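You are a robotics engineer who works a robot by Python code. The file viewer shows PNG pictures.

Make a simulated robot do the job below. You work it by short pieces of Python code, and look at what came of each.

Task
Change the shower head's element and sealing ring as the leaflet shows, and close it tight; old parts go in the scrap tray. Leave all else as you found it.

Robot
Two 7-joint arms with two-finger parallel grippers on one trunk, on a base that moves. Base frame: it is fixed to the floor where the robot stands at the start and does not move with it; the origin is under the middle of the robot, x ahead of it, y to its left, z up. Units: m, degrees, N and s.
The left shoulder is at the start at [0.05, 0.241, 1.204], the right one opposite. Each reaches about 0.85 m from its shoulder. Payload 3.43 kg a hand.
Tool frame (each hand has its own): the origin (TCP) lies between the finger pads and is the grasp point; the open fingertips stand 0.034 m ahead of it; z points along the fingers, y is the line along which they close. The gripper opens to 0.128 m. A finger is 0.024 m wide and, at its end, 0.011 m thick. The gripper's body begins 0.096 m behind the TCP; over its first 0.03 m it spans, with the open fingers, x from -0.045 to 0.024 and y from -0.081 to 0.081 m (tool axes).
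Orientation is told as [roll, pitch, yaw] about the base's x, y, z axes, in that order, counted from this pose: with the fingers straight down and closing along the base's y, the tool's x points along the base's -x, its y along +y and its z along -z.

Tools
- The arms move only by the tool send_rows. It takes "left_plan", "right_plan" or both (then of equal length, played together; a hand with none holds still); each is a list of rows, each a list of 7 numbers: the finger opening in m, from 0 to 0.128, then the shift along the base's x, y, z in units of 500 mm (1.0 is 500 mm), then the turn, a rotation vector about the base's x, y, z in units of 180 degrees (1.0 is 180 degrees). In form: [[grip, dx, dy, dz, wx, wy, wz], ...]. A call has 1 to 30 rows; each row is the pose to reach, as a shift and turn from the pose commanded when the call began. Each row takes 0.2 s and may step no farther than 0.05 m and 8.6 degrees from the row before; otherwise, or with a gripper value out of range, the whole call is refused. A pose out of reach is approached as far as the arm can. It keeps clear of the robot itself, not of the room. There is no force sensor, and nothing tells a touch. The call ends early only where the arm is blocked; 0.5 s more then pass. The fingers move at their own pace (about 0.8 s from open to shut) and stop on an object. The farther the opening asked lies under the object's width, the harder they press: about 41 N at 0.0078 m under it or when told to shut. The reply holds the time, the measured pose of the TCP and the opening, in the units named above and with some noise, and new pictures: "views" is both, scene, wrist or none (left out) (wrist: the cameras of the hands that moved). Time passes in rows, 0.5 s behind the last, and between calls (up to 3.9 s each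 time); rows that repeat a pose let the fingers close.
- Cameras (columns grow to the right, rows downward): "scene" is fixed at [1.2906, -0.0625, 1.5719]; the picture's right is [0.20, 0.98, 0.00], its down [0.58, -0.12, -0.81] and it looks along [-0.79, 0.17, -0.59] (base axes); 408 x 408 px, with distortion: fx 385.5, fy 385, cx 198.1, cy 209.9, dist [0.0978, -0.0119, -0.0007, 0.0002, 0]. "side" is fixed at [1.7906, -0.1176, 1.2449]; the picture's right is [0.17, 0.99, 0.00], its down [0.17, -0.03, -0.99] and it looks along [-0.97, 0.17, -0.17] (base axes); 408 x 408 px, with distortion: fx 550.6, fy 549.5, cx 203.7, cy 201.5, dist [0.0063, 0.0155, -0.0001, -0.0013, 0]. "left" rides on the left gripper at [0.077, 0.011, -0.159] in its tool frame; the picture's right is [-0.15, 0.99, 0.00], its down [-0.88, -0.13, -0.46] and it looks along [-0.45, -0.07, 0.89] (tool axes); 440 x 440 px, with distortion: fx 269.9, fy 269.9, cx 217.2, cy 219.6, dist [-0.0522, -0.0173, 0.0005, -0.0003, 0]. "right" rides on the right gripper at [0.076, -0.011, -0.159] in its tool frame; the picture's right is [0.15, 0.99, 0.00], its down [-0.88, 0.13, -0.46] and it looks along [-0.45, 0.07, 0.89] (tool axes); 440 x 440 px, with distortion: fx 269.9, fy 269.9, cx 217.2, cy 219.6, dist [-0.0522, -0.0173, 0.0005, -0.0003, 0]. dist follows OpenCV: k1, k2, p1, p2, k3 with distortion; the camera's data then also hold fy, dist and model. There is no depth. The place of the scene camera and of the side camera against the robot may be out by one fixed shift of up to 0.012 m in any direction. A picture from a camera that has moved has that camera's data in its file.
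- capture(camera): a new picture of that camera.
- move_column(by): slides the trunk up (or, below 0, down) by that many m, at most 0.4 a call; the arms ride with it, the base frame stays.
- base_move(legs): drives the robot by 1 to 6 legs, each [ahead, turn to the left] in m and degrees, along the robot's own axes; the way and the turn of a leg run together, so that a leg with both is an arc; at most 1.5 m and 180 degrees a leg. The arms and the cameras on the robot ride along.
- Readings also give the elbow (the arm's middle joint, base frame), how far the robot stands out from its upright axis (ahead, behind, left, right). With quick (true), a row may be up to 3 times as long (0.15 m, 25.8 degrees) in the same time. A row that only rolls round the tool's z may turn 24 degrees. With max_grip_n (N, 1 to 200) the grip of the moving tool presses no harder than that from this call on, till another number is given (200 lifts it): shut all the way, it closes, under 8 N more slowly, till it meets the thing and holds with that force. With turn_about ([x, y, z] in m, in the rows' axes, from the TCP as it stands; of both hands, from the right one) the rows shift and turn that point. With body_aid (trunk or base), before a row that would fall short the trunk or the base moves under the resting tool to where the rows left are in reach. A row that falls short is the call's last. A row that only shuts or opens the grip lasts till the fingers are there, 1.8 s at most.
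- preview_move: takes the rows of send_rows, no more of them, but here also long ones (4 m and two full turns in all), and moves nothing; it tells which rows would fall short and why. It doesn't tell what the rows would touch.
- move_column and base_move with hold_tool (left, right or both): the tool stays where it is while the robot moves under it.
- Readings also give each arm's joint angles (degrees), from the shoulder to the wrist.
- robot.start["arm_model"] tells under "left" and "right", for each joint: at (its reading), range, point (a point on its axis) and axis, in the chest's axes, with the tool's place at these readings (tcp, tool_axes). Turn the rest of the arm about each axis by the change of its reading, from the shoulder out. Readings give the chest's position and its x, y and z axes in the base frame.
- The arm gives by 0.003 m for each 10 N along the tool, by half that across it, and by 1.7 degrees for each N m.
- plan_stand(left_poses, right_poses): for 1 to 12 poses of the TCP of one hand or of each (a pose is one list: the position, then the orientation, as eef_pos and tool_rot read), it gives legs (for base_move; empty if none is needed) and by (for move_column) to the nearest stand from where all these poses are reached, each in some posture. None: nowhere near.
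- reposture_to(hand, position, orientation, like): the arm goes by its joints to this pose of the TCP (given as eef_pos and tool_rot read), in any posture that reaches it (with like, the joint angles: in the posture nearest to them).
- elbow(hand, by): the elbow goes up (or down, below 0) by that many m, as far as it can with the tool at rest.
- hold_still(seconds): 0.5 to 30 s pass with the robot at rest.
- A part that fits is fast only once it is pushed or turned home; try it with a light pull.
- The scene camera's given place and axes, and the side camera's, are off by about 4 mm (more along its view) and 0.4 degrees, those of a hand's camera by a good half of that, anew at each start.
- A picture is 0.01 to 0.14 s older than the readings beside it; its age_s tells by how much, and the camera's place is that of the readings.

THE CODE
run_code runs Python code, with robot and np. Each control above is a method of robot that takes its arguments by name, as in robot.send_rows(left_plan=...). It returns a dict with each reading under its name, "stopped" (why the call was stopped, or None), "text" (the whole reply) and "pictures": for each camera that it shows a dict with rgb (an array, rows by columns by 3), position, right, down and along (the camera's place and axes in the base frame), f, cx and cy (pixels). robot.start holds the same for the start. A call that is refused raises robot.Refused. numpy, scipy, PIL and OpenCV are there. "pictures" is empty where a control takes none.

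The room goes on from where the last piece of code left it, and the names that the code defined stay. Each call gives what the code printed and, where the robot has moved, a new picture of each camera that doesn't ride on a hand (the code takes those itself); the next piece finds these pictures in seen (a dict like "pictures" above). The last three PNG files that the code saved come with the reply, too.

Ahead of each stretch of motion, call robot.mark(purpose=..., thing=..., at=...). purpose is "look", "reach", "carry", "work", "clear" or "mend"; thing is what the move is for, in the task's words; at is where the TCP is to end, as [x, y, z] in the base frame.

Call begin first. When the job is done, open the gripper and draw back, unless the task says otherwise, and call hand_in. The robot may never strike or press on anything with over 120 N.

Request:
begin()

```text
The code runs in /workdir/runs/start0.
time: 0.0
left_eef_pos: [0.3407, 0.1511, 1.1743]
left_tool_rot: [0.0, 0.3, 0.0]
left_width: 0.128
left_joint angles: [124.4, 41.4, -88.9, 113.7, 123.7, -100.7, 75.8]
left_elbow: [0.253, 0.4321, 1.3443]
right_eef_pos: [0.2822, -0.1151, 1.1162]
right_tool_rot: [0.1, 0.0, 0.0]
right_width: 0.1279
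right_joint angles: [91.5, 30.1, -57.8, 128.0, -67.1, 114.5, -76.7]
right_elbow: [0.325, -0.3806, 1.2219]
trunk travel left (down, up): [-0.375, 0.026]
robot x, y, heading: [0.0008, -0.001, -0.1]
stands out: [0.389, 0.28, 0.49, 0.451]
chest position: [-0.0, -0.0, 1.2036]
chest axes: [[1.0, 0.0, 0.0], [0.0, 1.0, 0.0], [0.0, 0.0, 1.0]]
at 0 s; pictures: scene, side
```

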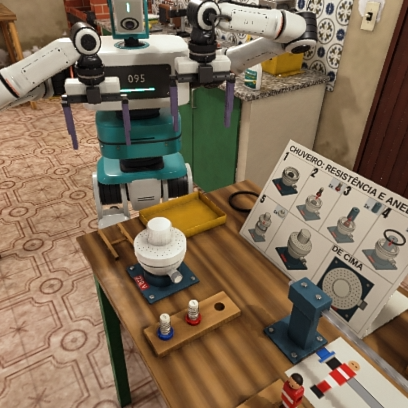

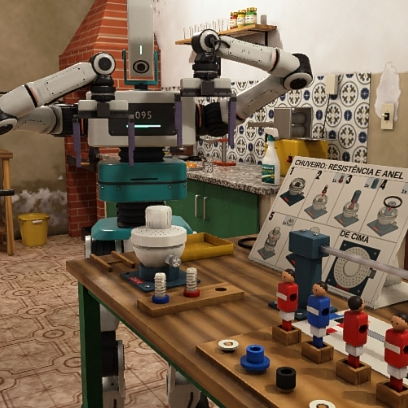

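```python
import numpy as np, cv2, os
from PIL import Image
print(robot.start.keys())
print(robot.start['pictures'].keys())
def save(p,name,scale=2,crop=None):
    im=p['rgb']
    if crop: im=im[crop[1]:crop[3],crop[0]:crop[2]]
    im=cv2.resize(im,None,fx=scale,fy=scale,interpolation=cv2.INTER_CUBIC)
    Image.fromarray(im).save(name)
S0=robot.start['pictures']
L=robot.capture(camera='left'); R=robot.capture(camera='right')
print(L['text'])
L0=L['pictures']['left'];R0=R['pictures']['right']
print({k:v for k,v in L0.items() if k!='rgb'})
print({k:v for k,v in S0['scene'].items() if k!='rgb'})
save(L0,'l0.png');save(R0,'r0.png');save(S0['scene'],'s0.png',5,(230,130,408,340))
print(robot.start['arm_model'])
```

```text
dict_keys(['stopped', 'text', 'time', 'left_eef_pos', 'left_tool_rot', 'left_width', 'left_joint angles', 'left_elbow', 'right_eef_pos', 'right_tool_rot', 'right_width', 'right_joint angles', 'right_elbow', 'trunk travel left (down, up)', 'robot x, y, heading', 'stands out', 'chest position', 'chest axes', 'pictures', 'arm_model'])
dict_keys(['scene', 'right', 'left', 'side'])
taken
{'position': array([0.2656, 0.1628, 1.3328]), 'right': array([1.466e-01, 9.892e-01, 8.000e-04]), 'down': array([ 0.8805, -0.1308,  0.4556]), 'along': array([ 0.4508, -0.0661, -0.8902]), 'f': 269.9, 'cx': 217.2, 'cy': 219.6, 'fy': 269.9, 'dist': array([-0.0522, -0.0173,  0.0005, -0.0003,  0.    ]), 'model': 'radial', 'age_s': 0.023}
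{'position': array([ 1.2906, -0.0625,  1.5719]), 'right': array([0.2044, 0.9789, 0.    ]), 'down': array([ 0.5766, -0.1204, -0.8081]), 'along': array([-0.791 ,  0.1651, -0.5891]), 'f': 385.5, 'cx': 198.1, 'cy': 209.9, 'fy': 385.0, 'dist': array([ 0.0978, -0.0119, -0.0007,  0.0002,  0.    ]), 'model': 'radial', 'age_s': 0.078}
{'left': {'at': [124.37, 41.4, -88.88, 113.69, 123.71, -100.73, 75.8], 'range': [[-66.0, 170.0], [-23.0, 147.0], [-147.0, 147.0], [2.0, 144.0], [-164.0, 164.0], [-115.0, 115.0], [-172.0, 172.0]], 'point': [[0.05, 0.1767, 0.0], [0.05, 0.2411, 0.0], [0.1076, 0.3027, 0.0394], [0.2526, 0.4312, 0.1391], [0.2914, 0.3458, 0.1678], [0.3405, 0.1515, 0.2059], [0.3405, 0.1515, 0.1509]], 'axis': [[0.0, -1.0, 0.0], [-0.5645, 0.0, 0.8254], [-0.6191, -0.6613, -0.4234], [0.5751, -0.0147, -0.818], [-0.2409, 0.9525, -0.1865], [-0.9695, -0.245, 0.0013], [0.0012, 0.0006, 1.0]], 'slides': [False, False, False, False, False, False, False], 'tcp': [0.3403, 0.1514, -0.0301], 'tool_axes': [[-1.0, 0.0003, 0.0012], [0.0003, 1.0, -0.0006], [-0.0012, -0.0006, -1.0]]}, 'right': {'at': [91.54, 30.12, -57.79, 128.02, -67.13, 114.47, -76.66], 'range': [[-66.0, 170.0], [-23.0, 147.0], [-147.0, 147.0], [2.0, 144.0], [-164.0, 164.0], [-115.0, 115.0], [-172.0, 172.0]], 'point': [[0.05, -0.1768, 0.0], [0.05, -0.2412, 0.0], [0.1304, -0.2878, 0.0022], [0.3262, -0.3821, 0.0181], [0.3248, -0.2959, 0.065], [0.282, -0.1153, 0.1495], [0.282, -0.1153, 0.0945]], 'axis': [[0.0, -1.0, 0.0], [0.0269, 0.0, -0.9996], [0.8647, -0.5018, 0.0233], [-0.2902, -0.4611, 0.8386], [-0.2096, 0.8856, 0.4144], [-0.9731, -0.2304, 0.0001], [-0.0001, 0.0002, -1.0]], 'slides': [False, False, False, False, False, False, False], 'tcp': [0.282, -0.1152, -0.0865], 'tool_axes': [[-1.0, 0.0003, 0.0001], [0.0003, 1.0, 0.0002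], [-0.0001, 0.0002, -1.0]]}}
at 0 s; pictures: l0.png, r0.png, s0.png
```

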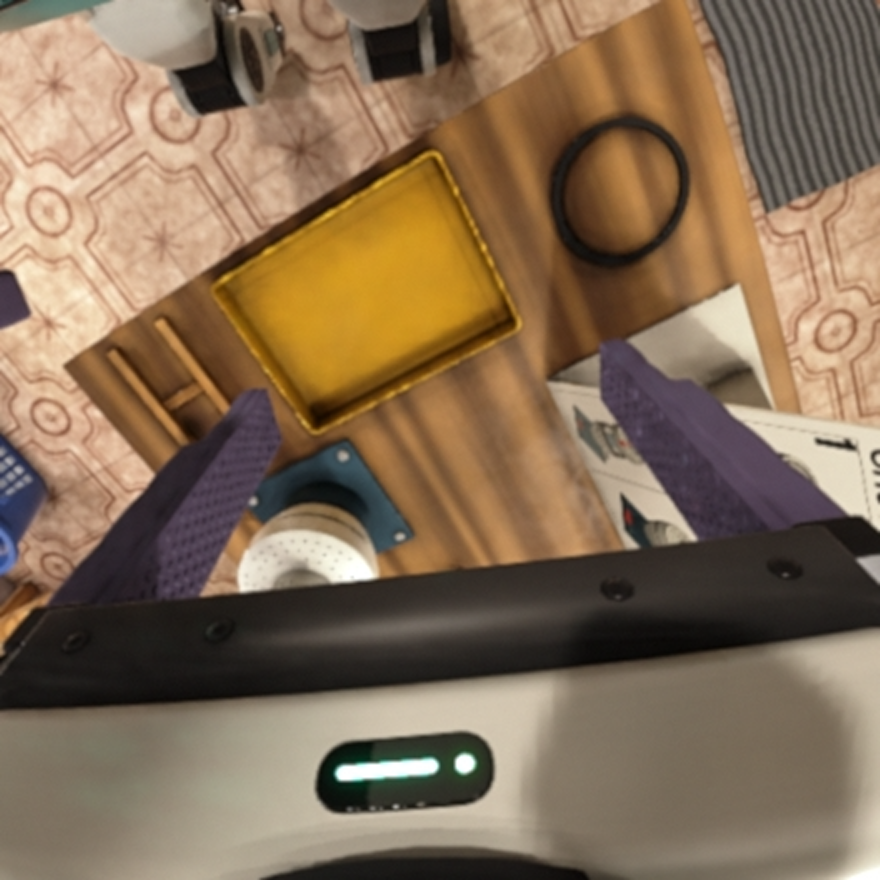

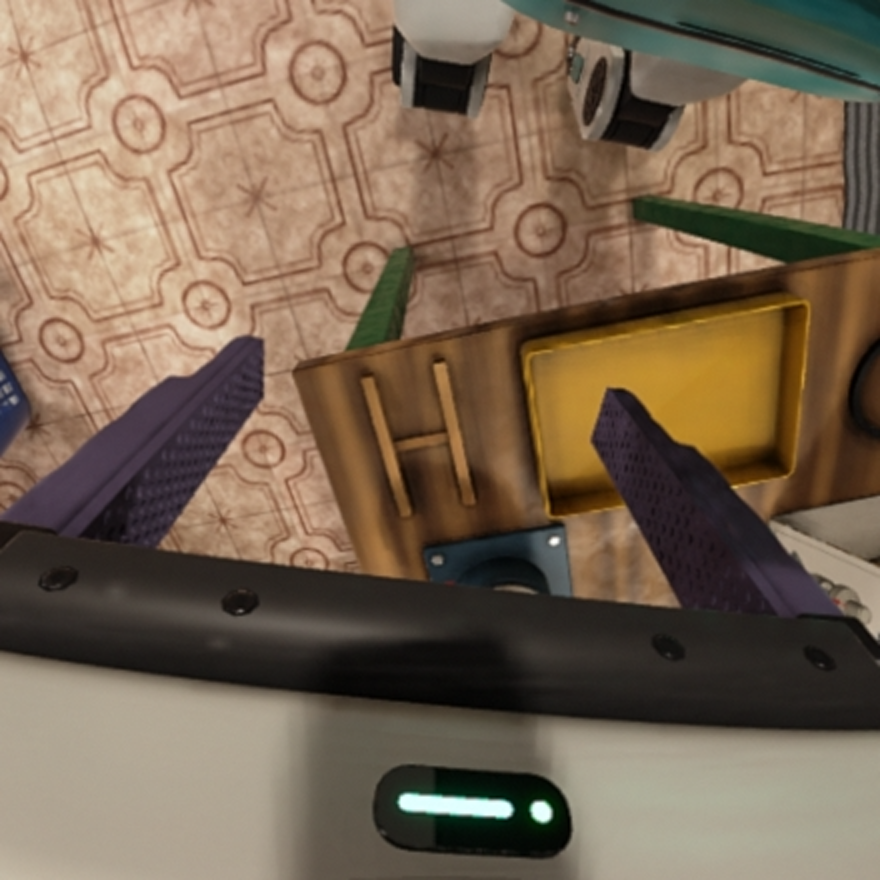

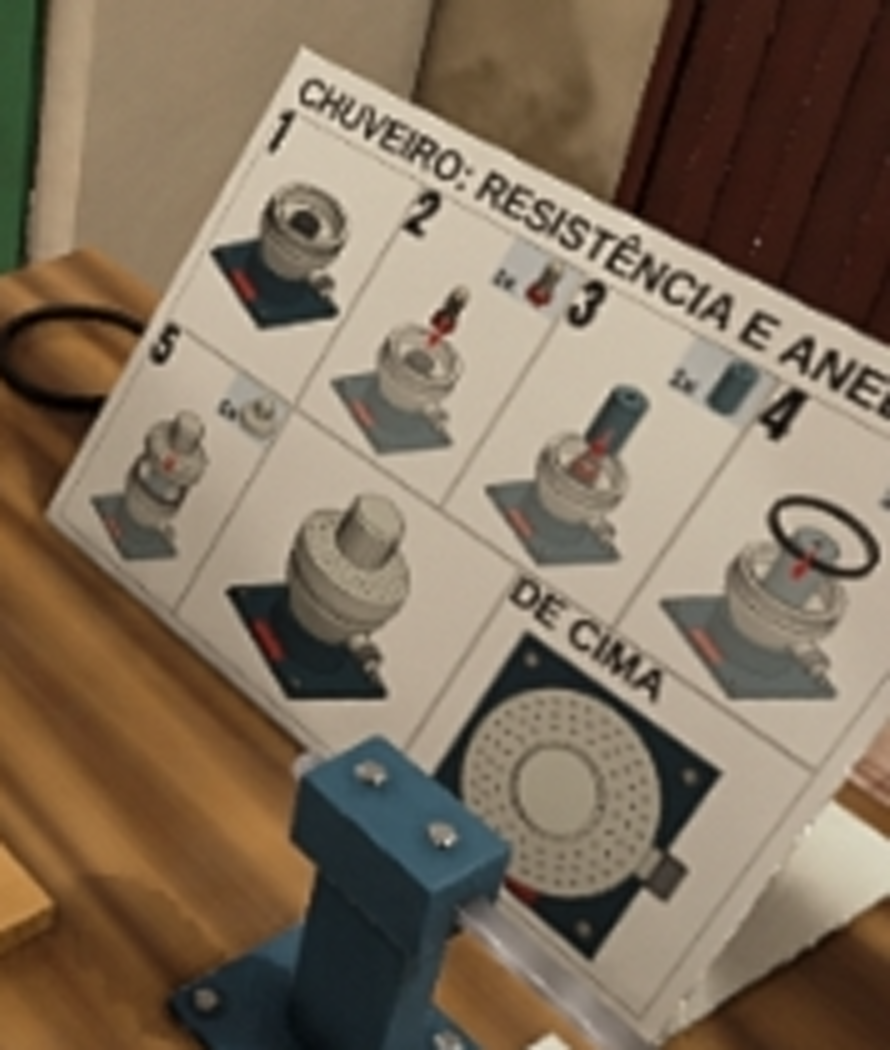

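```python
def avg(cam,n=8):
    ps=[robot.capture(camera=cam)['pictures'][cam] for i in range(n)]
    p=dict(ps[-1]); p['rgb']=np.mean([q['rgb'].astype(float) for q in ps],0).round().astype(np.uint8)
    return p
SC=avg('scene');SD=avg('side')
save(SC,'a.png',6,(85,185,255,365))
save(SD,'b.png',6,(85,185,255,325))
save(SD,'c.png',6,(240,145,408,315))
```

```text
at 0 s; pictures: a.png, b.png, c.png
```

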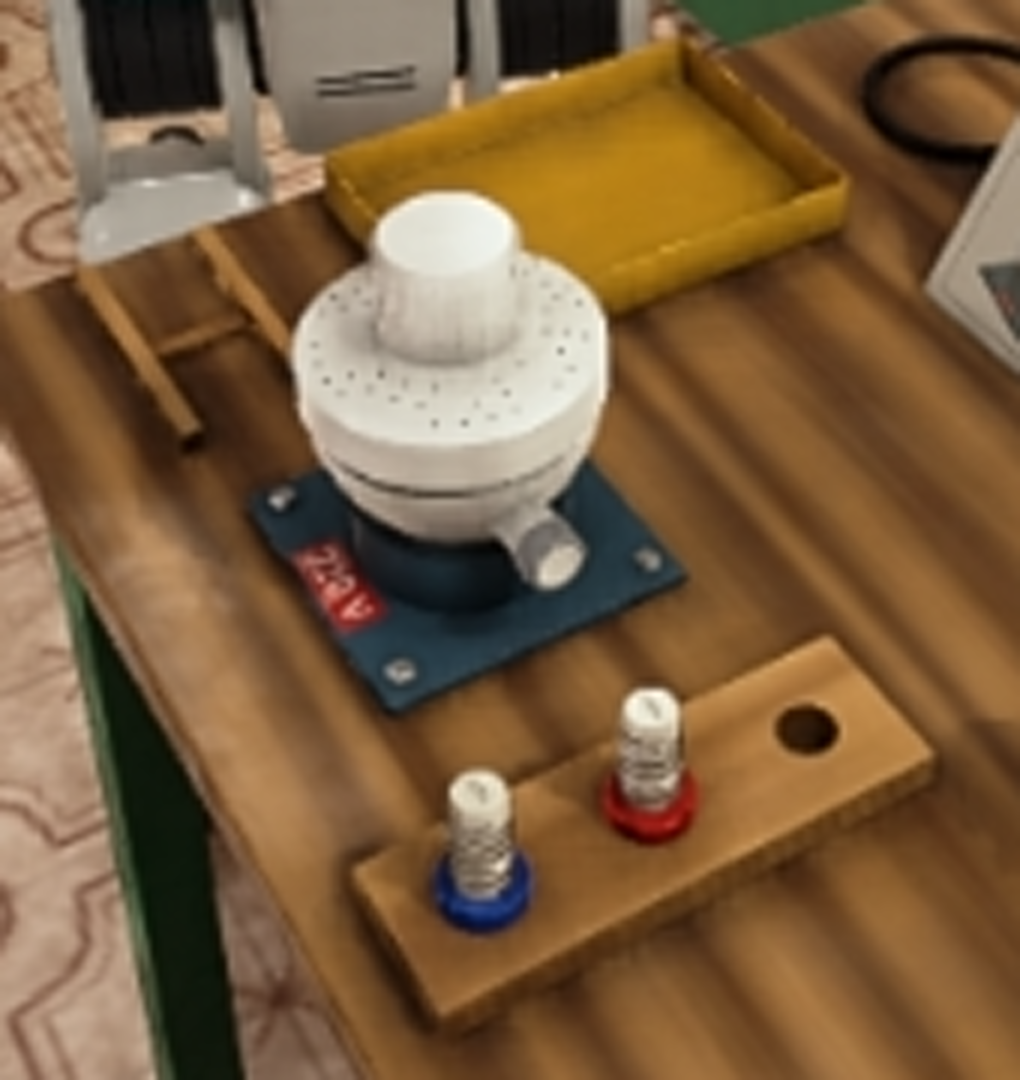

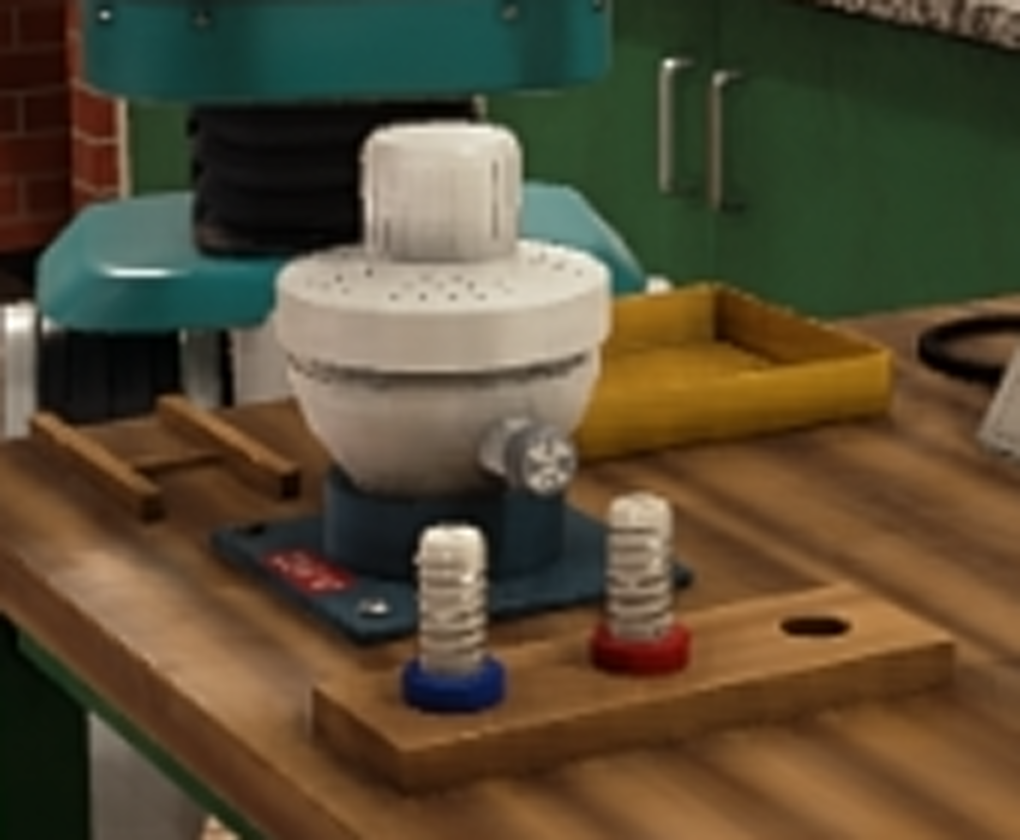

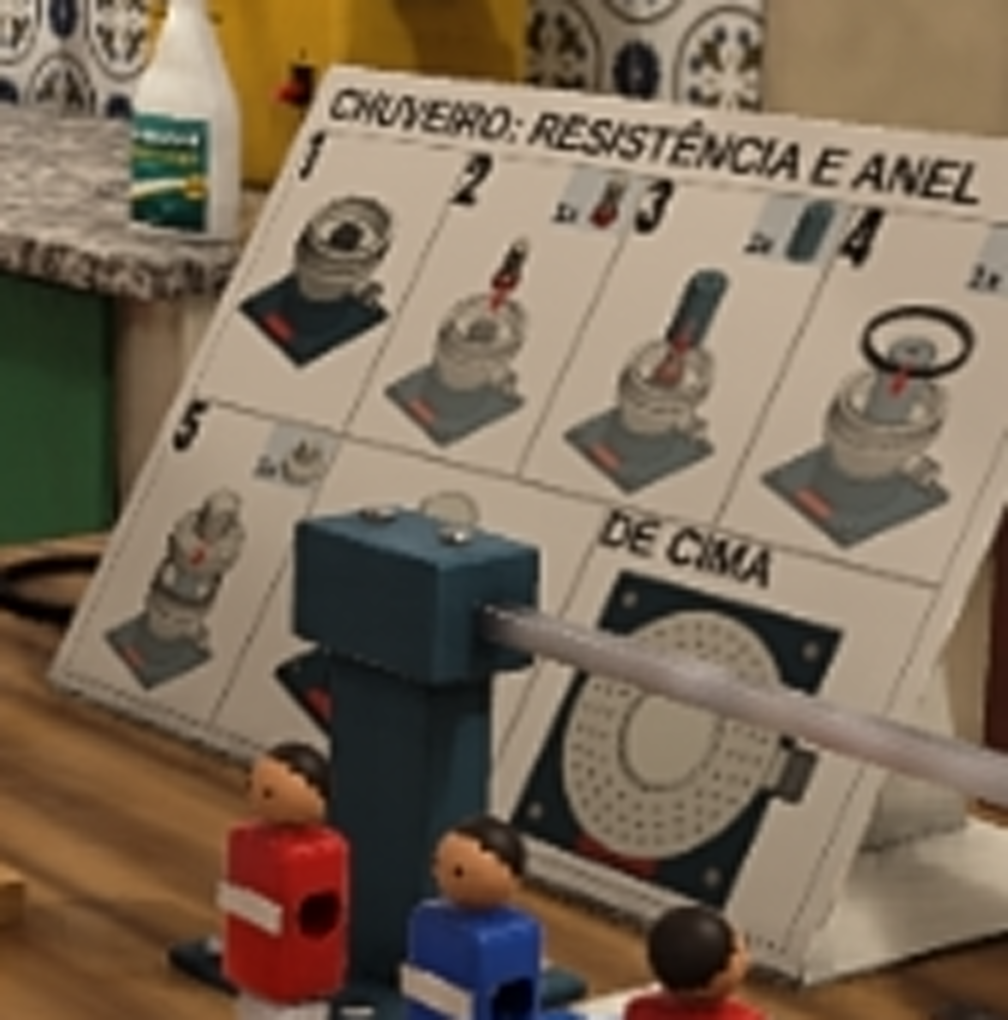

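```python
from scipy.spatial.transform import Rotation as Rot
def K(p): return np.array([[p['f'],0,p['cx']],[0,p.get('fy',p['f']),p['cy']],[0,0,1.]])
def Rm(p):
    M=np.array([p['right'],p['down'],p['along']],float)
    u,s,vt=np.linalg.svd(M); return u@vt
def ray(p,uv):
    n=cv2.undistortPoints(np.array([[uv]],float),K(p),np.array(p['dist'],float))[0,0]
    d=Rm(p).T@np.array([n[0],n[1],1]); return np.array(p['position'],float),d/np.linalg.norm(d)
def proj(p,X):
    X=np.atleast_2d(np.array(X,float)); Xc=(X-p['position'])@Rm(p).T
    uv,_=cv2.projectPoints(Xc,np.zeros(3),np.zeros(3),K(p),np.array(p['dist'],float)); return uv[:,0]
def tri(*obs):
    A=np.zeros((3,3));b=np.zeros(3)
    for p,uv in obs:
        o,d=ray(p,uv);M=np.eye(3)-np.outer(d,d);A+=M;b+=M@o
    X=np.linalg.solve(A,b)
    return X.round(4),[np.round(proj(p,X)[0]-uv,1).tolist() for p,uv in obs]
def onz(p,uv,z):
    o,d=ray(p,uv); return (o+d*(z-o[2])/d[2]).round(4)
def c(x,y,s,x0=0,y0=0): return ((x+.5)/s-.5+x0,(y+.5)/s-.5+y0)
a=lambda x,y:(SC,c(x,y,6,85,185)); b=lambda x,y:(SD,c(x,y,6,85,185))
l=lambda x,y:(L0,c(x,y,2)); r=lambda x,y:(R0,c(x,y,2))
print('knob top',tri(a(446,238),b(443,138)))
print('blue top',tri(a(479,791),b(451,533)))
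print('red top',tri(a(652,707),b(640,502)))
print('hole',tri(a(807,728),b(815,626)))
print('tray far left corner top',tri(a(686,41),b(715,287),l(437,153),r(806,299)))
print('tray near left corner top',tri(a(846,180),b(890,350),l(520,325),r(793,474)))
print('tray right corners',tri(a(328,160),l(217,288),r(526,346)),tri(l(316,433),r(549,515)))
print('plate screw',tri(a(281,497),r(437,560),l(253,500)),tri(a(648,560),l(400,536)),tri(a(399,670),b(373,605)),tri(l(343,456),r(554,541)))
print('H ends',tri(a(85,268),b(38,417),l(113,354),r(368,378)),tri(a(203,230),b(165,400),l(161,321),r(440,363)),tri(a(192,432),b(152,498),r(405,513)),tri(b(290,475),r(468,503)))
print('board corners',tri(a(352,872),b(314,686)),tri(a(443,1017),b(403,750)),tri(a(936,755),b(954,643)),tri(a(829,635),b(845,585)))
print('table corner',tri(l(66,365),r(294,371),(SC,(76,237))))
save(SC,'a.png',8,(205,170,285,240))
save(SD,'b.png',8,(205,210,285,270))
```

```text
knob top (array([ 0.5898, -0.0097,  1.023 ]), [[-0.7, 0.0], [0.7, 0.0]])
blue top (array([ 0.7746, -0.0259,  0.9286]), [[-0.4, 0.0], [0.5, -0.0]])
red top (array([0.7513, 0.0386, 0.9286]), [[-0.4, 0.0], [0.5, -0.0]])
hole (array([0.7275, 0.1028, 0.8742]), [[-0.5, 0.0], [0.5, -0.0]])
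tray far left corner top (array([0.252 , 0.1585, 0.8796]), [[0.4, -1.6], [3.1, 1.0], [-5.5, -1.9], [-3.3, 2.1]])
tray near left corner top (array([0.3945, 0.2112, 0.8823]), [[0.7, -2.2], [2.7, 0.7], [-3.4, -0.5], [-3.6, 0.2]])
tray right corners (array([ 0.3238, -0.0388,  0.8708]), [[1.9, 0.7], [-3.8, -2.4], [-0.8, 2.3]]) (array([0.474 , 0.0177, 0.8714]), [[0.1, -0.7], [-0.3, 0.7]])
plate screw (array([ 0.5483, -0.077 ,  0.859 ]), [[2.7, 0.1], [-1.4, -0.4], [-2.1, 0.4]]) (array([0.6161, 0.0685, 0.8582]), [[1.7, 0.0], [-2.0, -0.1]]) (array([ 0.6623, -0.0447,  0.8686]), [[-0.0, 0.0], [0.0, 0.0]]) (array([0.5093, 0.0342, 0.8599]), [[0.0, -0.2], [-0.1, 0.2]])
H ends (array([ 0.3706, -0.1626,  0.8607]), [[1.2, -0.1], [2.6, 1.4], [-4.2, -0.2], [-2.7, 0.8]]) (array([ 0.349 , -0.1065,  0.8598]), [[0.9, -0.4], [3.2, 1.4], [-4.5, 0.0], [-3.0, 0.5]]) (array([ 0.4972, -0.1177,  0.8615]), [[0.7, -0.7], [1.5, 0.6], [-3.1, 0.1]]) (array([ 0.4745, -0.0611,  0.8641]), [[1.8, -0.4], [-2.4, -0.5]])
board corners (array([ 0.7558, -0.0706,  0.8734]), [[0.1, -0.0], [-0.1, -0.0]]) (array([ 0.8199, -0.0462,  0.874 ]), [[-0.2, 0.0], [0.2, 0.0]]) (array([0.7483, 0.1471, 0.8726]), [[-0.6, 0.1], [0.7, -0.1]]) (array([0.6839, 0.1228, 0.8736]), [[-0.5, 0.1], [0.6, -0.1]])
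table corner (array([ 0.3779, -0.2247,  0.8442]), [[-3.2, 0.1], [-1.3, -0.1], [2.6, 1.0]])
at 0 s; pictures: a.png, b.png
```

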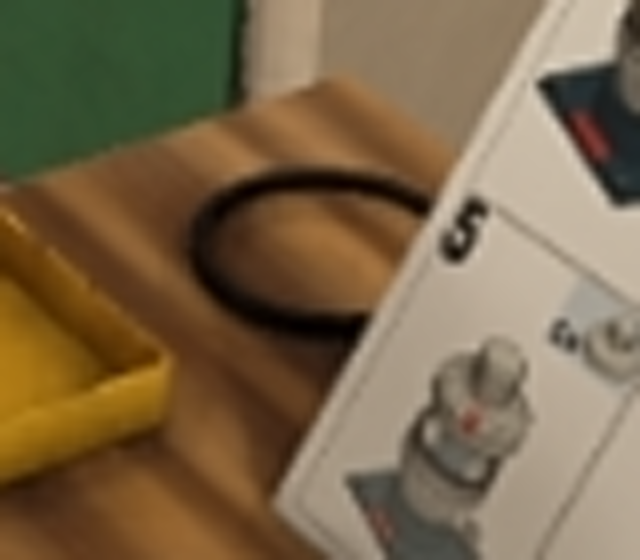

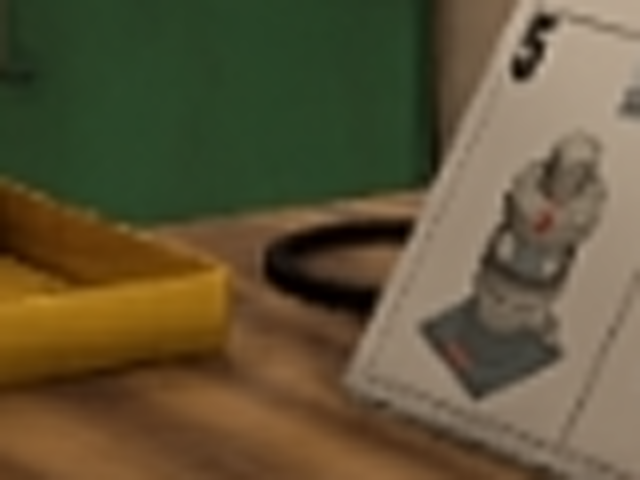

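```python
def draw(p,pts,name,scale,crop):
    im=p['rgb'][crop[1]:crop[3],crop[0]:crop[2]]
    im=cv2.resize(im,None,fx=scale,fy=scale,interpolation=cv2.INTER_CUBIC)
    for uv in proj(p,pts):
        x=(uv[0]-crop[0]+.5)*scale-.5;y=(uv[1]-crop[1]+.5)*scale-.5
        if abs(x)<5000 and abs(y)<5000: cv2.circle(im,(int(round(x)),int(round(y))),2,(0,255,0),-1)
    Image.fromarray(im).save(name)
tips=[]
for h in ['left','right']:
    P=np.array(robot.start[h+'_eef_pos'])
    for s in(-1,1): tips.append(P+[0,s*0.067,-0.034])
draw(SC,tips,'a.png',6,(55,85,245,165))
draw(SD,tips,'b.png',6,(60,100,250,180))
poses=[[0.585,-0.005,1.0,0,0,0],[0.585,-0.005,0.93,0,0,0],[0.585,-0.005,1.1,0,0,0],[0.751,0.039,0.93,0,0,0],[0.751,0.039,1.0,0,0,0],[0.36,0.085,0.93,0,0,0],[0.42,-0.11,0.93,0,0,0]]
print(robot.plan_stand(right_poses=poses))
print(robot.plan_stand(right_poses=poses+[[0.31,0.30,0.885,0,0,0]]))
print(robot.plan_stand(right_poses=poses,left_poses=[[0.31,0.30,0.885,0,0,0],[0.585,-0.005,1.0,0,0,0],[0.585,-0.005,1.1,0,0,0]]))
save(SD,'c.png',4,(50,140,260,408))
```

```text
{'stopped': None, 'text': 'legs: [[0.0, 60.0]]\nby: -0.2', 'legs': [[0.0, 60.0]], 'by': -0.2, 'pictures': {}}
{'stopped': None, 'text': 'legs: [[0.0, 60.0]]\nby: -0.2', 'legs': [[0.0, 60.0]], 'by': -0.2, 'pictures': {}}
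{'stopped': None, 'text': 'legs: None\nby: None', 'legs': None, 'by': None, 'pictures': {}}
at 0 s; pictures: scene, side, a.png, b.png, c.png
```

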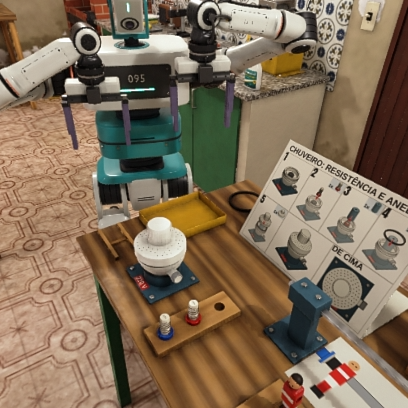

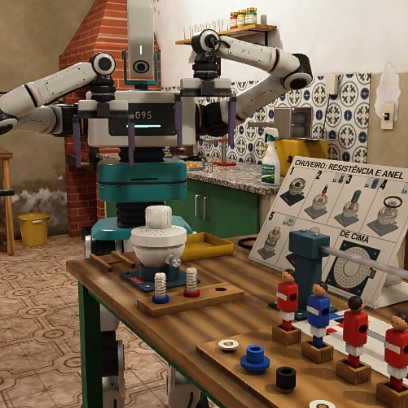

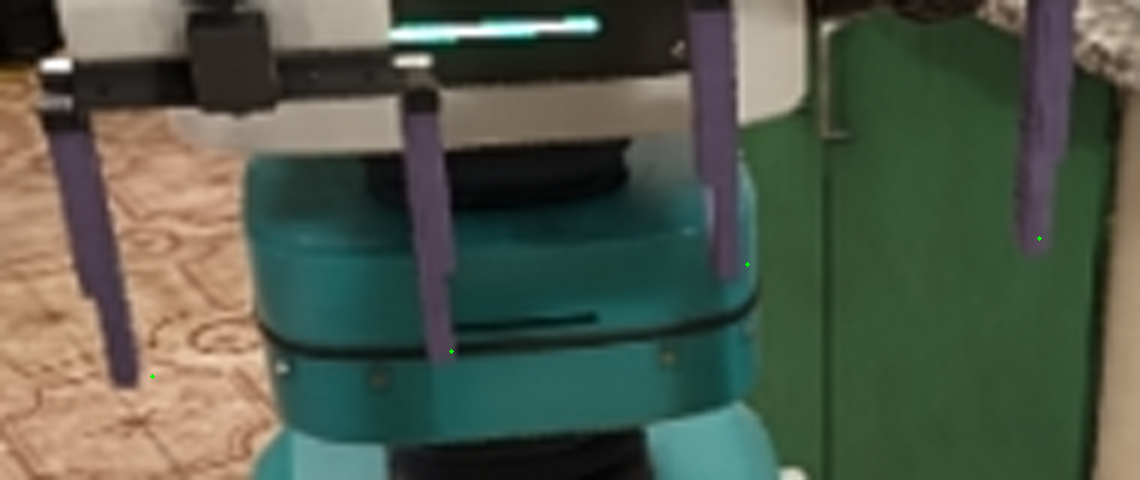

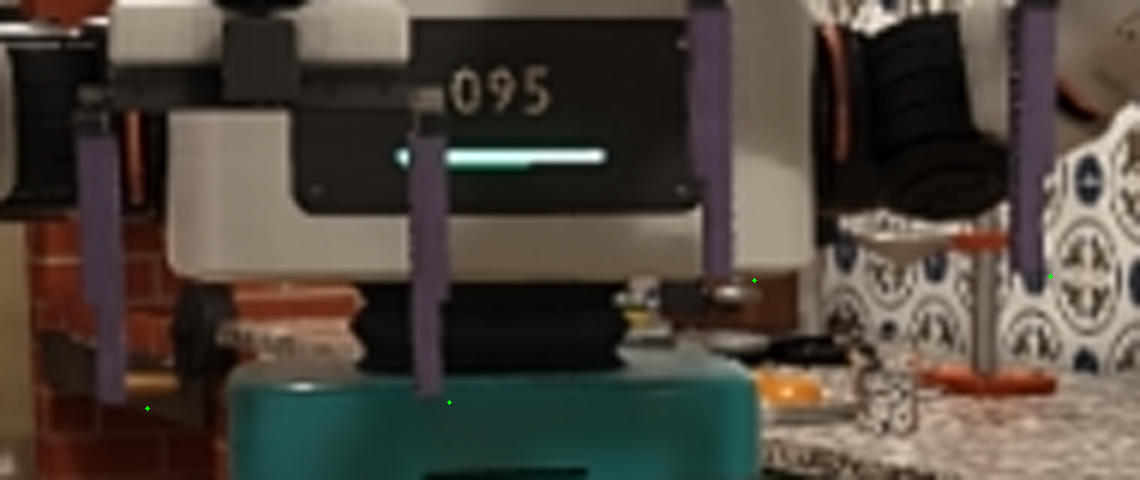

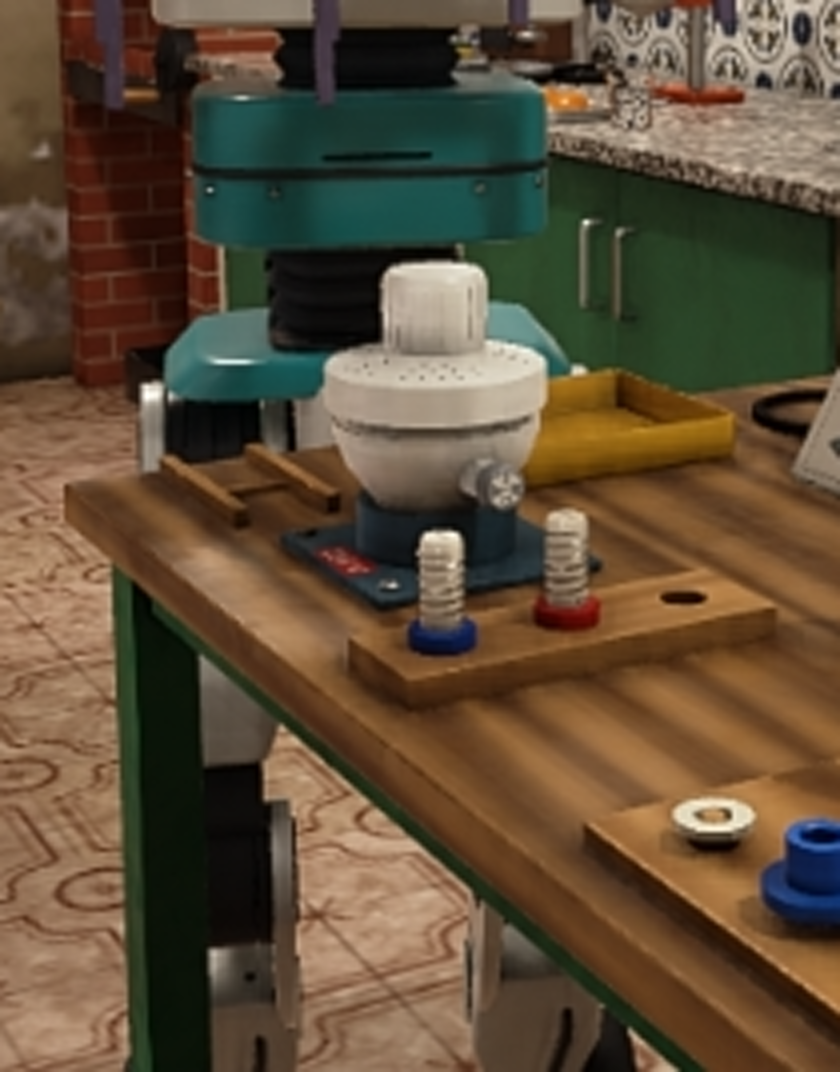

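```python
from scipy.optimize import least_squares
cams={'sc':SC,'sd':SD,'l':L0,'r':R0}
def adj(p,dx,dr):
    q=dict(p);q['position']=np.array(p['position'])+dx;M=Rot.from_rotvec(dr).apply(Rm(p))
    q['right'],q['down'],q['along']=M;return q
A=lambda x,y:('sc',c(x,y,6,85,185)); B=lambda x,y:('sd',c(x,y,6,85,185)); Lq=lambda x,y:('l',c(x,y,2)); Rq=lambda x,y:('r',c(x,y,2))
pts={'knob':[A(446,238),B(443,138)],'blue':[A(479,791),B(451,533)],'red':[A(652,707),B(640,502)],'hole':[A(807,728),B(815,626)],
't1':[A(686,41),B(715,287),Lq(437,153),Rq(806,299)],'t2':[A(846,180),B(890,350),Lq(520,325),Rq(793,474)],'t3':[A(328,160),Lq(217,288),Rq(526,346)],'t4':[Lq(316,433),Rq(549,515)],
's1':[A(281,497),Rq(437,560),Lq(253,500)],'s2':[A(648,560),Lq(400,536)],'s3':[A(399,670),B(373,605)],'s4':[Lq(343,456),Rq(554,541)],
'h1':[A(85,268),B(38,417),Lq(113,354),Rq(368,378)],'h2':[A(203,230),B(165,400),Lq(161,321),Rq(440,363)],'h3':[A(192,432),B(152,498),Rq(405,513)],'h4':[B(290,475),Rq(468,503)],
'b1':[A(352,872),B(314,686)],'b2':[A(443,1017),B(403,750)],'b3':[A(936,755),B(954,643)],'b4':[A(829,635),B(845,585)],
'tc':[Lq(66,365),Rq(294,371),('sd',c(66,485,4,50,140))],'leaf':[A(925,290),B(978,445),Lq(549,381)]}
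known=[]
PL=np.array(robot.start['left_eef_pos']);PR=np.array(robot.start['right_eef_pos'])
for P,s,u1,u2 in [(PR,-1,(125,386),(112,403)),(PR,1,(442,361),(428,397)),(PL,-1,(729,279),(717,278)),(PL,1,(1033,252),(1028,289))]:
    X=P+[0.005,s*0.0695,-0.034]
    known+=[(X,'sc',c(*u1,6,55,85)),(X,'sd',c(*u2,6,60,100))]
names=list(pts);X0=np.array([tri(*[(cams[k],uv) for k,uv in pts[n]])[0] for n in names])
def unpack(x):
    sh=x[:3];cs={}
    for i,k in enumerate(cams):
        d=x[3+6*i:9+6*i];cs[k]=adj(cams[k],d[:3]+(sh if k in('sc','sd') else 0),d[3:])
    return cs,x[27:].reshape(-1,3)
def res(x):
    cs,X=unpack(x);r=[x[:3]/0.007]
    for i,k in enumerate(cams):
        d=x[3+6*i:9+6*i];f=1 if i<2 else .55
        r+=[d[:3]/(0.003*f),d[3:]/(np.radians(.3)*f)]
    for n,Xi in zip(names,X):
        for k,uv in pts[n]: r.append((proj(cs[k],Xi)[0]-uv)/0.6)
    for Xi,k,uv in known: r.append((proj(cs[k],Xi)[0]-uv)/0.8)
    return np.concatenate(r)
sol=least_squares(res,np.r_[np.zeros(27),X0.ravel()],loss='soft_l1')
cs,X=unpack(sol.x);print(sol.x[:3].round(4),sol.x[3:27].reshape(4,6).round(4),np.sqrt(np.mean(sol.fun**2)))
for n,Xi in zip(names,X):print(n,Xi.round(4))
BA0=sol.x.copy()
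SCa,SDa,La,Ra=cs['sc'],cs['sd'],cs['l'],cs['r']
for uv in [(620,116),(689,190),(612,267),(551,195),(620,128),(678,190),(612,255),(563,195)]: print(onz(La,c(*uv,2),0.854))
print('leaflet',[onz(La,c(*uv,2),0.85) for uv in[(549,381),(740,285)]], 'table corner',onz(La,c(690,0,2),0.85))
print('legs', onz(Ra,c(402,252,2),0),onz(Ra,c(640,207,2),0),'wheels',onz(Ra,c(445,112,2),0.1),onz(Ra,c(630,143,2),0.1),onz(La,c(215,108,2),0.1),onz(La,c(400,76,2),0.1))
```

```text
[0.0005 0.004  0.0006] [[-0.0015  0.0014 -0.0006  0.007   0.0015  0.0014]
 [ 0.0016 -0.0006  0.0007  0.0017 -0.0021 -0.0061]
 [-0.0026 -0.0004  0.0033 -0.0019  0.001   0.0013]
 [ 0.0022  0.0015 -0.0014  0.0008  0.0001 -0.0018]] 0.6386021859370036
knob [5.8260e-01 6.0000e-04 1.0202e+00]
blue [ 0.7691 -0.0158  0.9253]
red [0.7449 0.0495 0.925 ]
hole [0.7199 0.1148 0.8695]
t1 [0.2518 0.1646 0.8786]
t2 [0.3946 0.2171 0.8823]
t3 [ 0.3237 -0.0362  0.8712]
t4 [0.4711 0.0169 0.8765]
s1 [ 0.5464 -0.0738  0.8622]
s2 [0.6139 0.0725 0.8615]
s3 [ 0.6558 -0.0341  0.8645]
s4 [0.5065 0.0332 0.8646]
h1 [ 0.3697 -0.1567  0.8624]
h2 [ 0.3483 -0.1007  0.8615]
h3 [ 0.4973 -0.1103  0.8615]
h4 [ 0.4777 -0.0545  0.862 ]
b1 [ 0.7505 -0.0604  0.8697]
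b2 [ 0.8148 -0.0361  0.8703]
b3 [0.7404 0.1596 0.8678]
b4 [0.6755 0.1352 0.8687]
tc [ 0.3768 -0.2194  0.8488]
leaf [0.4591 0.2418 0.8558]
[0.2446 0.3116 0.854 ]
[0.3067 0.3685 0.854 ]
[0.3617 0.3032 0.854 ]
[0.2962 0.2536 0.854 ]
[0.2533 0.3114 0.854 ]
[0.3056 0.3592 0.854 ]
[0.3515 0.3033 0.854 ]
[0.2975 0.2635 0.854 ]
leaflet [array([0.4617, 0.2433, 0.85  ]), array([0.3933, 0.4207, 0.85  ])] table corner [0.1684 0.3698 0.85  ]
legs [ 0.3921 -0.1728  0.    ] [0.2163 0.3357 0.    ] wheels [ 0.1085 -0.1195  0.1   ] [0.1043 0.2456 0.1   ] [ 0.0808 -0.26    0.1   ] [0.0866 0.1178 0.1   ]
at 0 s; pictures: none, as the robot has not moved
```

```python
save(SC,'a.png',7,(75,75,215,235))
save(SD,'b.png',7,(75,120,215,270))
save(SD,'c.png',7,(70,300,220,408))
```

```text
at 0 s; pictures: a.png, b.png, c.png
```

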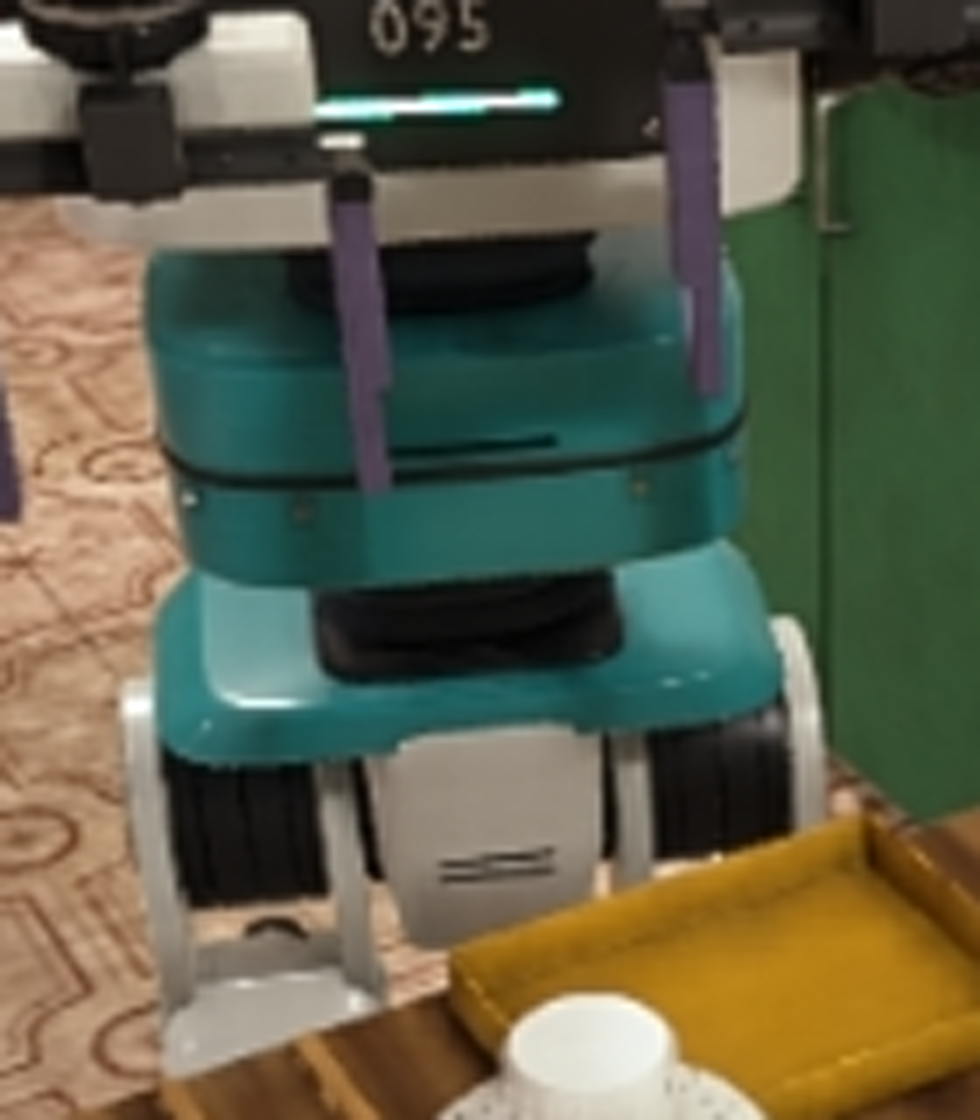

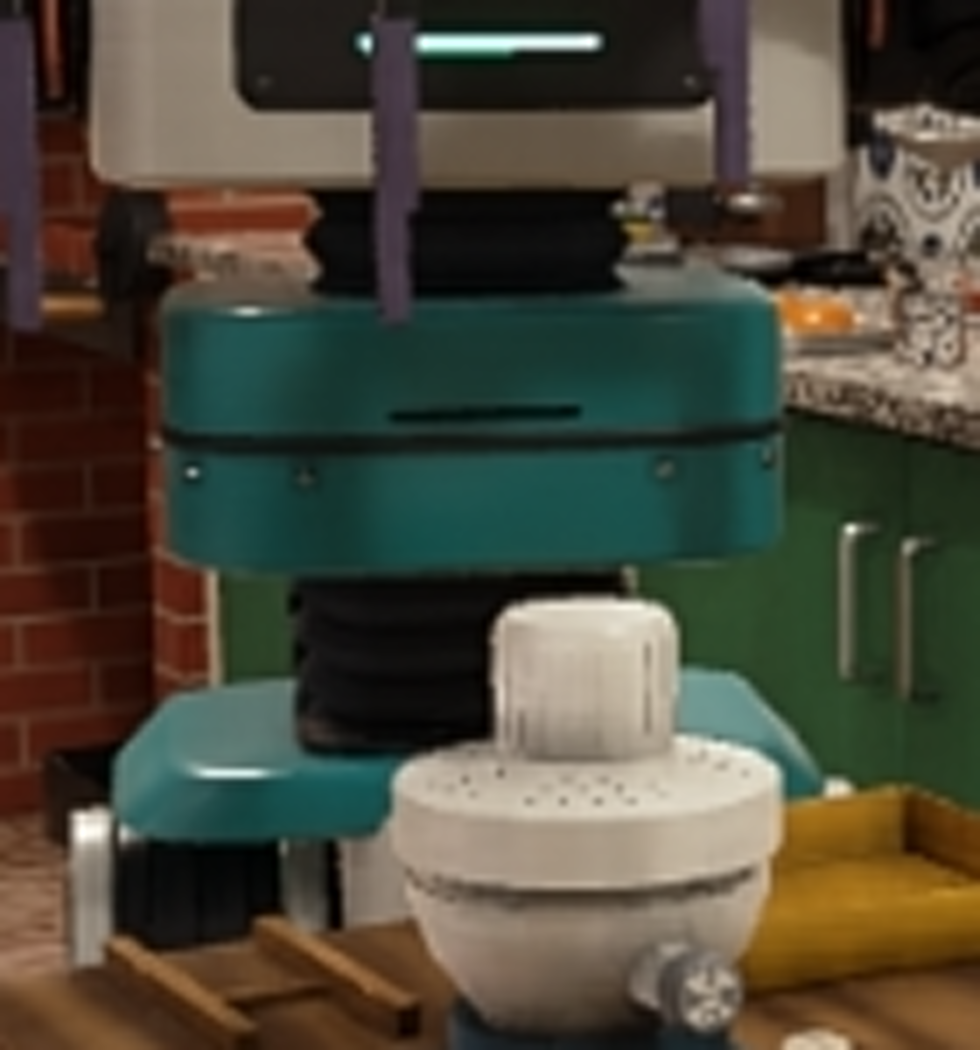

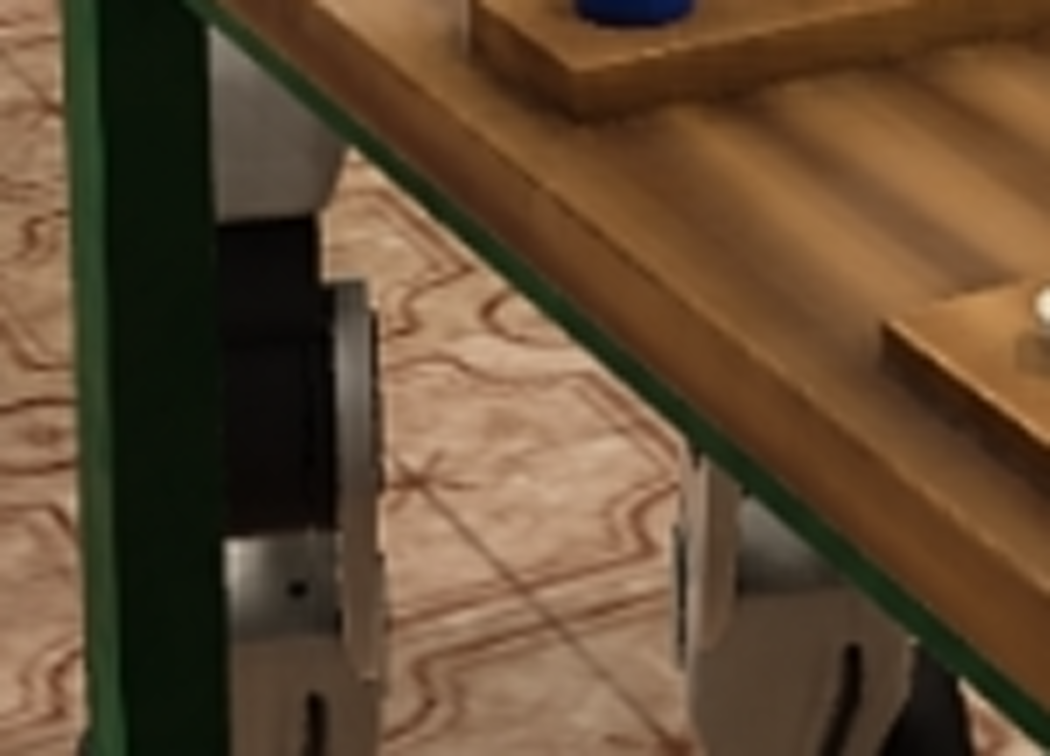

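```python
a=lambda x,y:(SCa,c(x,y,7,75,75)); b=lambda x,y:(SDa,c(x,y,7,75,120))
print(tri(a(303,512),b(305,474)),tri(a(640,486),b(665,466)),tri(a(555,440),b(578,410)),tri(a(556,98),b(600,41)),tri(a(190,497),b(192,471)))
print('hip',tri(a(255,702),b(225,772)),tri(a(132,700),b(90,825)),tri(a(260,763),b(220,841)))
AM=robot.start['arm_model']
def fk(h,q):
    m=AM[h];Rr=np.eye(3);t=np.zeros(3);pp=[]
    for i in range(7):
        ax=np.array(m['axis'][i],float);ax/=np.linalg.norm(ax);p=np.array(m['point'][i])
        pp.append(Rr@p+t)
        Ri=Rot.from_rotvec(ax*np.radians(q[i]-m['at'][i])).as_matrix()
        t=t+Rr@(p-Ri@p);Rr=Rr@Ri
    return Rr@np.array(m['tcp'])+t,Rr@np.array(m['tool_axes']).T,pp
R00=np.diag([-1.,1,-1])
def Rtool(rpy): return Rot.from_euler('xyz',rpy,degrees=True).as_matrix()@R00
def ik(h,P,Rt,q0,base=(0,0,0,1.2036),w=0.0005):
    Rb=Rot.from_euler('z',base[2],degrees=True).as_matrix()
    Pc=Rb.T@(np.array(P)-[base[0],base[1],base[3]]);Rc=Rb.T@Rt
    rg=np.array(AM[h]['range']);q0=np.clip(q0,rg[:,0]+2.1,rg[:,1]-2.1)
    def f(q):
        p,R_,_=fk(h,q);return np.r_[(p-Pc)*100,Rot.from_matrix(R_@Rc.T).as_rotvec()*20,w*(q-q0)]
    s=least_squares(f,q0,bounds=(rg[:,0]+2,rg[:,1]-2));return s.x,np.linalg.norm(s.fun[:6]),Rb@fk(h,s.x)[2][3]+[base[0],base[1],base[3]]
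qR=np.array(robot.start['right_joint angles']);qL=np.array(robot.start['left_joint angles'])
for base in [(0.12,0,20,1.2036),(0.11,0,22,1.2036)]:
  print(base)
  for h,q0,ps in [('right',qR,[(0.582,0,1.0),(0.582,0,1.1),(0.582,0,0.95),(0.423,-0.105,0.92),(0.745,0.05,0.92),(0.745,0.05,1.06),(0.39,0.04,0.92)]),('left',qL,[(0.582,0,0.97),(0.582,0,1.1),(0.36,0.09,0.9),(0.302,0.309,0.885)])]:
    for P in ps:
        q,e,el=ik(h,P,Rtool([0,0,20]),q0,base);print(h,P,q.round(0),round(e,3),el.round(2))
```

```text
(array([ 0.1395, -0.0771,  1.0031]), [[-0.0, -0.0], [0.0, 0.0]]) (array([0.1409, 0.0775, 1.0031]), [[-0.0, 0.0], [0.0, -0.0]]) (array([0.1376, 0.04  , 1.0281]), [[0.1, -0.0], [-0.1, -0.0]]) (array([0.1474, 0.0501, 1.187 ]), [[0.2, 0.0], [-0.2, -0.0]]) (array([ 0.1132, -0.1259,  1.0019]), [[0.4, 0.0], [-0.4, -0.0]])
hip (array([ 0.047 , -0.1148,  0.8528]), [[0.1, 0.0], [-0.1, -0.0]]) (array([-0.0407, -0.1809,  0.8099]), [[0.7, 0.0], [-0.7, -0.1]]) (array([ 0.0584, -0.1171,  0.8232]), [[-0.1, -0.0], [0.2, 0.0]])
(0.12, 0, 20, 1.2036)
right (0.582, 0, 1.0) [  81.   39.  -73.  107.  -94.  103. -113.] 0.0 [ 0.55 -0.29  1.17]
right (0.582, 0, 1.1) [  91.   35.  -67.  102.  -84.  113. -112.] 0.0 [ 0.55 -0.27  1.22]
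right (0.582, 0, 0.95) [  77.   39.  -77.  107.  -98.   97. -114.] 0.0 [ 0.54 -0.3   1.15]
right (0.423, -0.105, 0.92) [ 128.   39. -145.  142.  -87.   51.  -94.] 1.858 [ 0.51 -0.31  1.34]
right (0.745, 0.05, 0.92) [  82.   19.  -83.   54.  -99.   89. -145.] 0.0 [ 0.56 -0.18  1.16]
right (0.745, 0.05, 1.06) [  95.   17.  -79.   51.  -94.  103. -146.] 0.0 [ 0.56 -0.18  1.23]
right (0.39, 0.04, 0.92) [  72.   23.  -85.  131. -104.   99.  -74.] 0.0 [ 0.55 -0.21  1.11]
left (0.582, 0, 0.97) [ 100.  -19. -104.   58.  107.  -81.   74.] 0.0 [0.39 0.23 1.25]
left (0.582, 0, 1.1) [113. -20. -96.  50. 115. -93.  70.] 0.0 [0.37 0.22 1.31]
left (0.36, 0.09, 0.9) [  92.   10. -106.  124.   83.  -76.  114.] 0.0 [0.36 0.38 1.21]
left (0.302, 0.309, 0.885) [  93.   63. -115.  141.   73.  -75.   80.] 0.0 [0.14 0.55 1.2 ]
(0.11, 0, 22, 1.2036)
right (0.582, 0, 1.0) [  80.   41.  -72.  107.  -94.  103. -114.] 0.0 [ 0.54 -0.29  1.17]
right (0.582, 0, 1.1) [  91.   38.  -67.  102.  -84.  113. -113.] 0.0 [ 0.55 -0.27  1.22]
right (0.582, 0, 0.95) [  76.   42.  -76.  107.  -98.   97. -114.] 0.0 [ 0.54 -0.3   1.15]
right (0.423, -0.105, 0.92) [ 128.   44. -145.  142.  -88.   55.  -95.] 1.855 [ 0.5  -0.33  1.33]
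right (0.745, 0.05, 0.92) [  82.   21.  -83.   54.  -99.   89. -146.] 0.0 [ 0.55 -0.18  1.16]
right (0.745, 0.05, 1.06) [  95.   20.  -79.   51.  -95.  103. -147.] 0.0 [ 0.55 -0.17  1.23]
right (0.39, 0.04, 0.92) [  71.   27.  -84.  131. -104.   99.  -75.] 0.0 [ 0.54 -0.21  1.11]
left (0.582, 0, 0.97) [ 90. -21. -90.  53.  90. -89.  72.] 0.398 [0.38 0.23 1.21]
left (0.582, 0, 1.1) [109. -21. -90.  49. 108. -94.  69.] 0.932 [0.36 0.22 1.3 ]
left (0.36, 0.09, 0.9) [  93.    8. -106.  120.   85.  -75.  111.] 0.0 [0.34 0.38 1.21]
left (0.302, 0.309, 0.885) [  93.   58. -114.  137.   75.  -75.   79.] 0.0 [0.14 0.54 1.21]
at 0 s; pictures: none, as the robot has not moved
```

```python
def margins(base):
    out=[]
    for h,q0,ps in [('right',qR,[(0.582,0,1.0),(0.582,0,1.12),(0.423,-0.105,0.91),(0.745,0.05,0.92),(0.745,0.05,1.05),(0.40,0.04,0.92)]),('left',qL,[(0.582,0,0.97),(0.582,0,1.1),(0.36,0.09,0.9),(0.302,0.309,0.885)])]:
        for P in ps:
            q,e,el=ik(h,P,Rtool([0,0,base[2]]),q0,base);out.append((int(q[3]),int(q[1]),round(e,1)))
    return out
for base in [(0.15,-0.08,20,1.2036),(0.15,-0.10,20,1.2036),(0.14,-0.07,20,1.2036),(0.13,-0.07,24,1.2036),(0.14,-0.09,24,1.2036),(0.16,-0.11,22,1.2036),(0.13,-0.05,20,1.2036)]:
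    print(base,margins(base))
```

```text
(0.15, -0.08, 20, 1.2036) [(100, 24, np.float64(0.0)), (93, 20, np.float64(0.0)), (141, 37, np.float64(0.0)), (45, 6, np.float64(0.0)), (43, 4, np.float64(0.0)), (116, 7, np.float64(0.0)), (79, -1, np.float64(0.0)), (73, -1, np.float64(0.0)), (136, 28, np.float64(0.0)), (139, 83, np.float64(0.0))]
(0.15, -0.1, 20, 1.2036) [(97, 20, np.float64(0.0)), (90, 17, np.float64(0.0)), (137, 32, np.float64(0.0)), (37, 0, np.float64(0.0)), (34, 0, np.float64(0.0)), (112, 4, np.float64(0.0)), (81, 1, np.float64(0.0)), (75, 1, np.float64(0.0)), (137, 32, np.float64(0.0)), (136, 86, np.float64(0.0))]
(0.14, -0.07, 20, 1.2036) [(100, 26, np.float64(0.0)), (93, 22, np.float64(0.0)), (141, 40, np.float64(0.0)), (44, 6, np.float64(0.0)), (41, 5, np.float64(0.0)), (118, 10, np.float64(0.0)), (75, -4, np.float64(0.0)), (69, -4, np.float64(0.0)), (133, 25, np.float64(0.0)), (138, 79, np.float64(0.0))]
(0.13, -0.07, 24, 1.2036) [(103, 31, np.float64(0.0)), (96, 28, np.float64(0.0)), (141, 38, np.float64(0.4)), (49, 13, np.float64(0.0)), (46, 12, np.float64(0.0)), (120, 15, np.float64(0.0)), (66, -11, np.float64(0.0)), (59, -11, np.float64(0.0)), (128, 21, np.float64(0.0)), (133, 70, np.float64(0.0))]
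(0.14, -0.09, 24, 1.2036) [(101, 28, np.float64(0.0)), (94, 24, np.float64(0.0)), (141, 40, np.float64(0.0)), (47, 10, np.float64(0.0)), (44, 9, np.float64(0.0)), (116, 10, np.float64(0.0)), (72, -6, np.float64(0.0)), (65, -7, np.float64(0.0)), (131, 26, np.float64(0.0)), (133, 75, np.float64(0.0))]
(0.16, -0.11, 22, 1.2036) [(99, 21, np.float64(0.0)), (92, 17, np.float64(0.0)), (138, 31, np.float64(0.0)), (44, 4, np.float64(0.0)), (41, 3, np.float64(0.0)), (112, 3, np.float64(0.0)), (82, 1, np.float64(0.0)), (77, 1, np.float64(0.0)), (137, 33, np.float64(0.0)), (135, 85, np.float64(0.0))]
(0.13, -0.05, 20, 1.2036) [(101, 29, np.float64(0.0)), (95, 26, np.float64(0.0)), (141, 44, np.float64(0.3)), (45, 9, np.float64(0.0)), (43, 8, np.float64(0.0)), (121, 14, np.float64(0.0)), (69, -8, np.float64(0.0)), (63, -9, np.float64(0.0)), (130, 20, np.float64(0.0)), (138, 74, np.float64(0.0))]
at 0 s; pictures: none, as the robot has not moved
```

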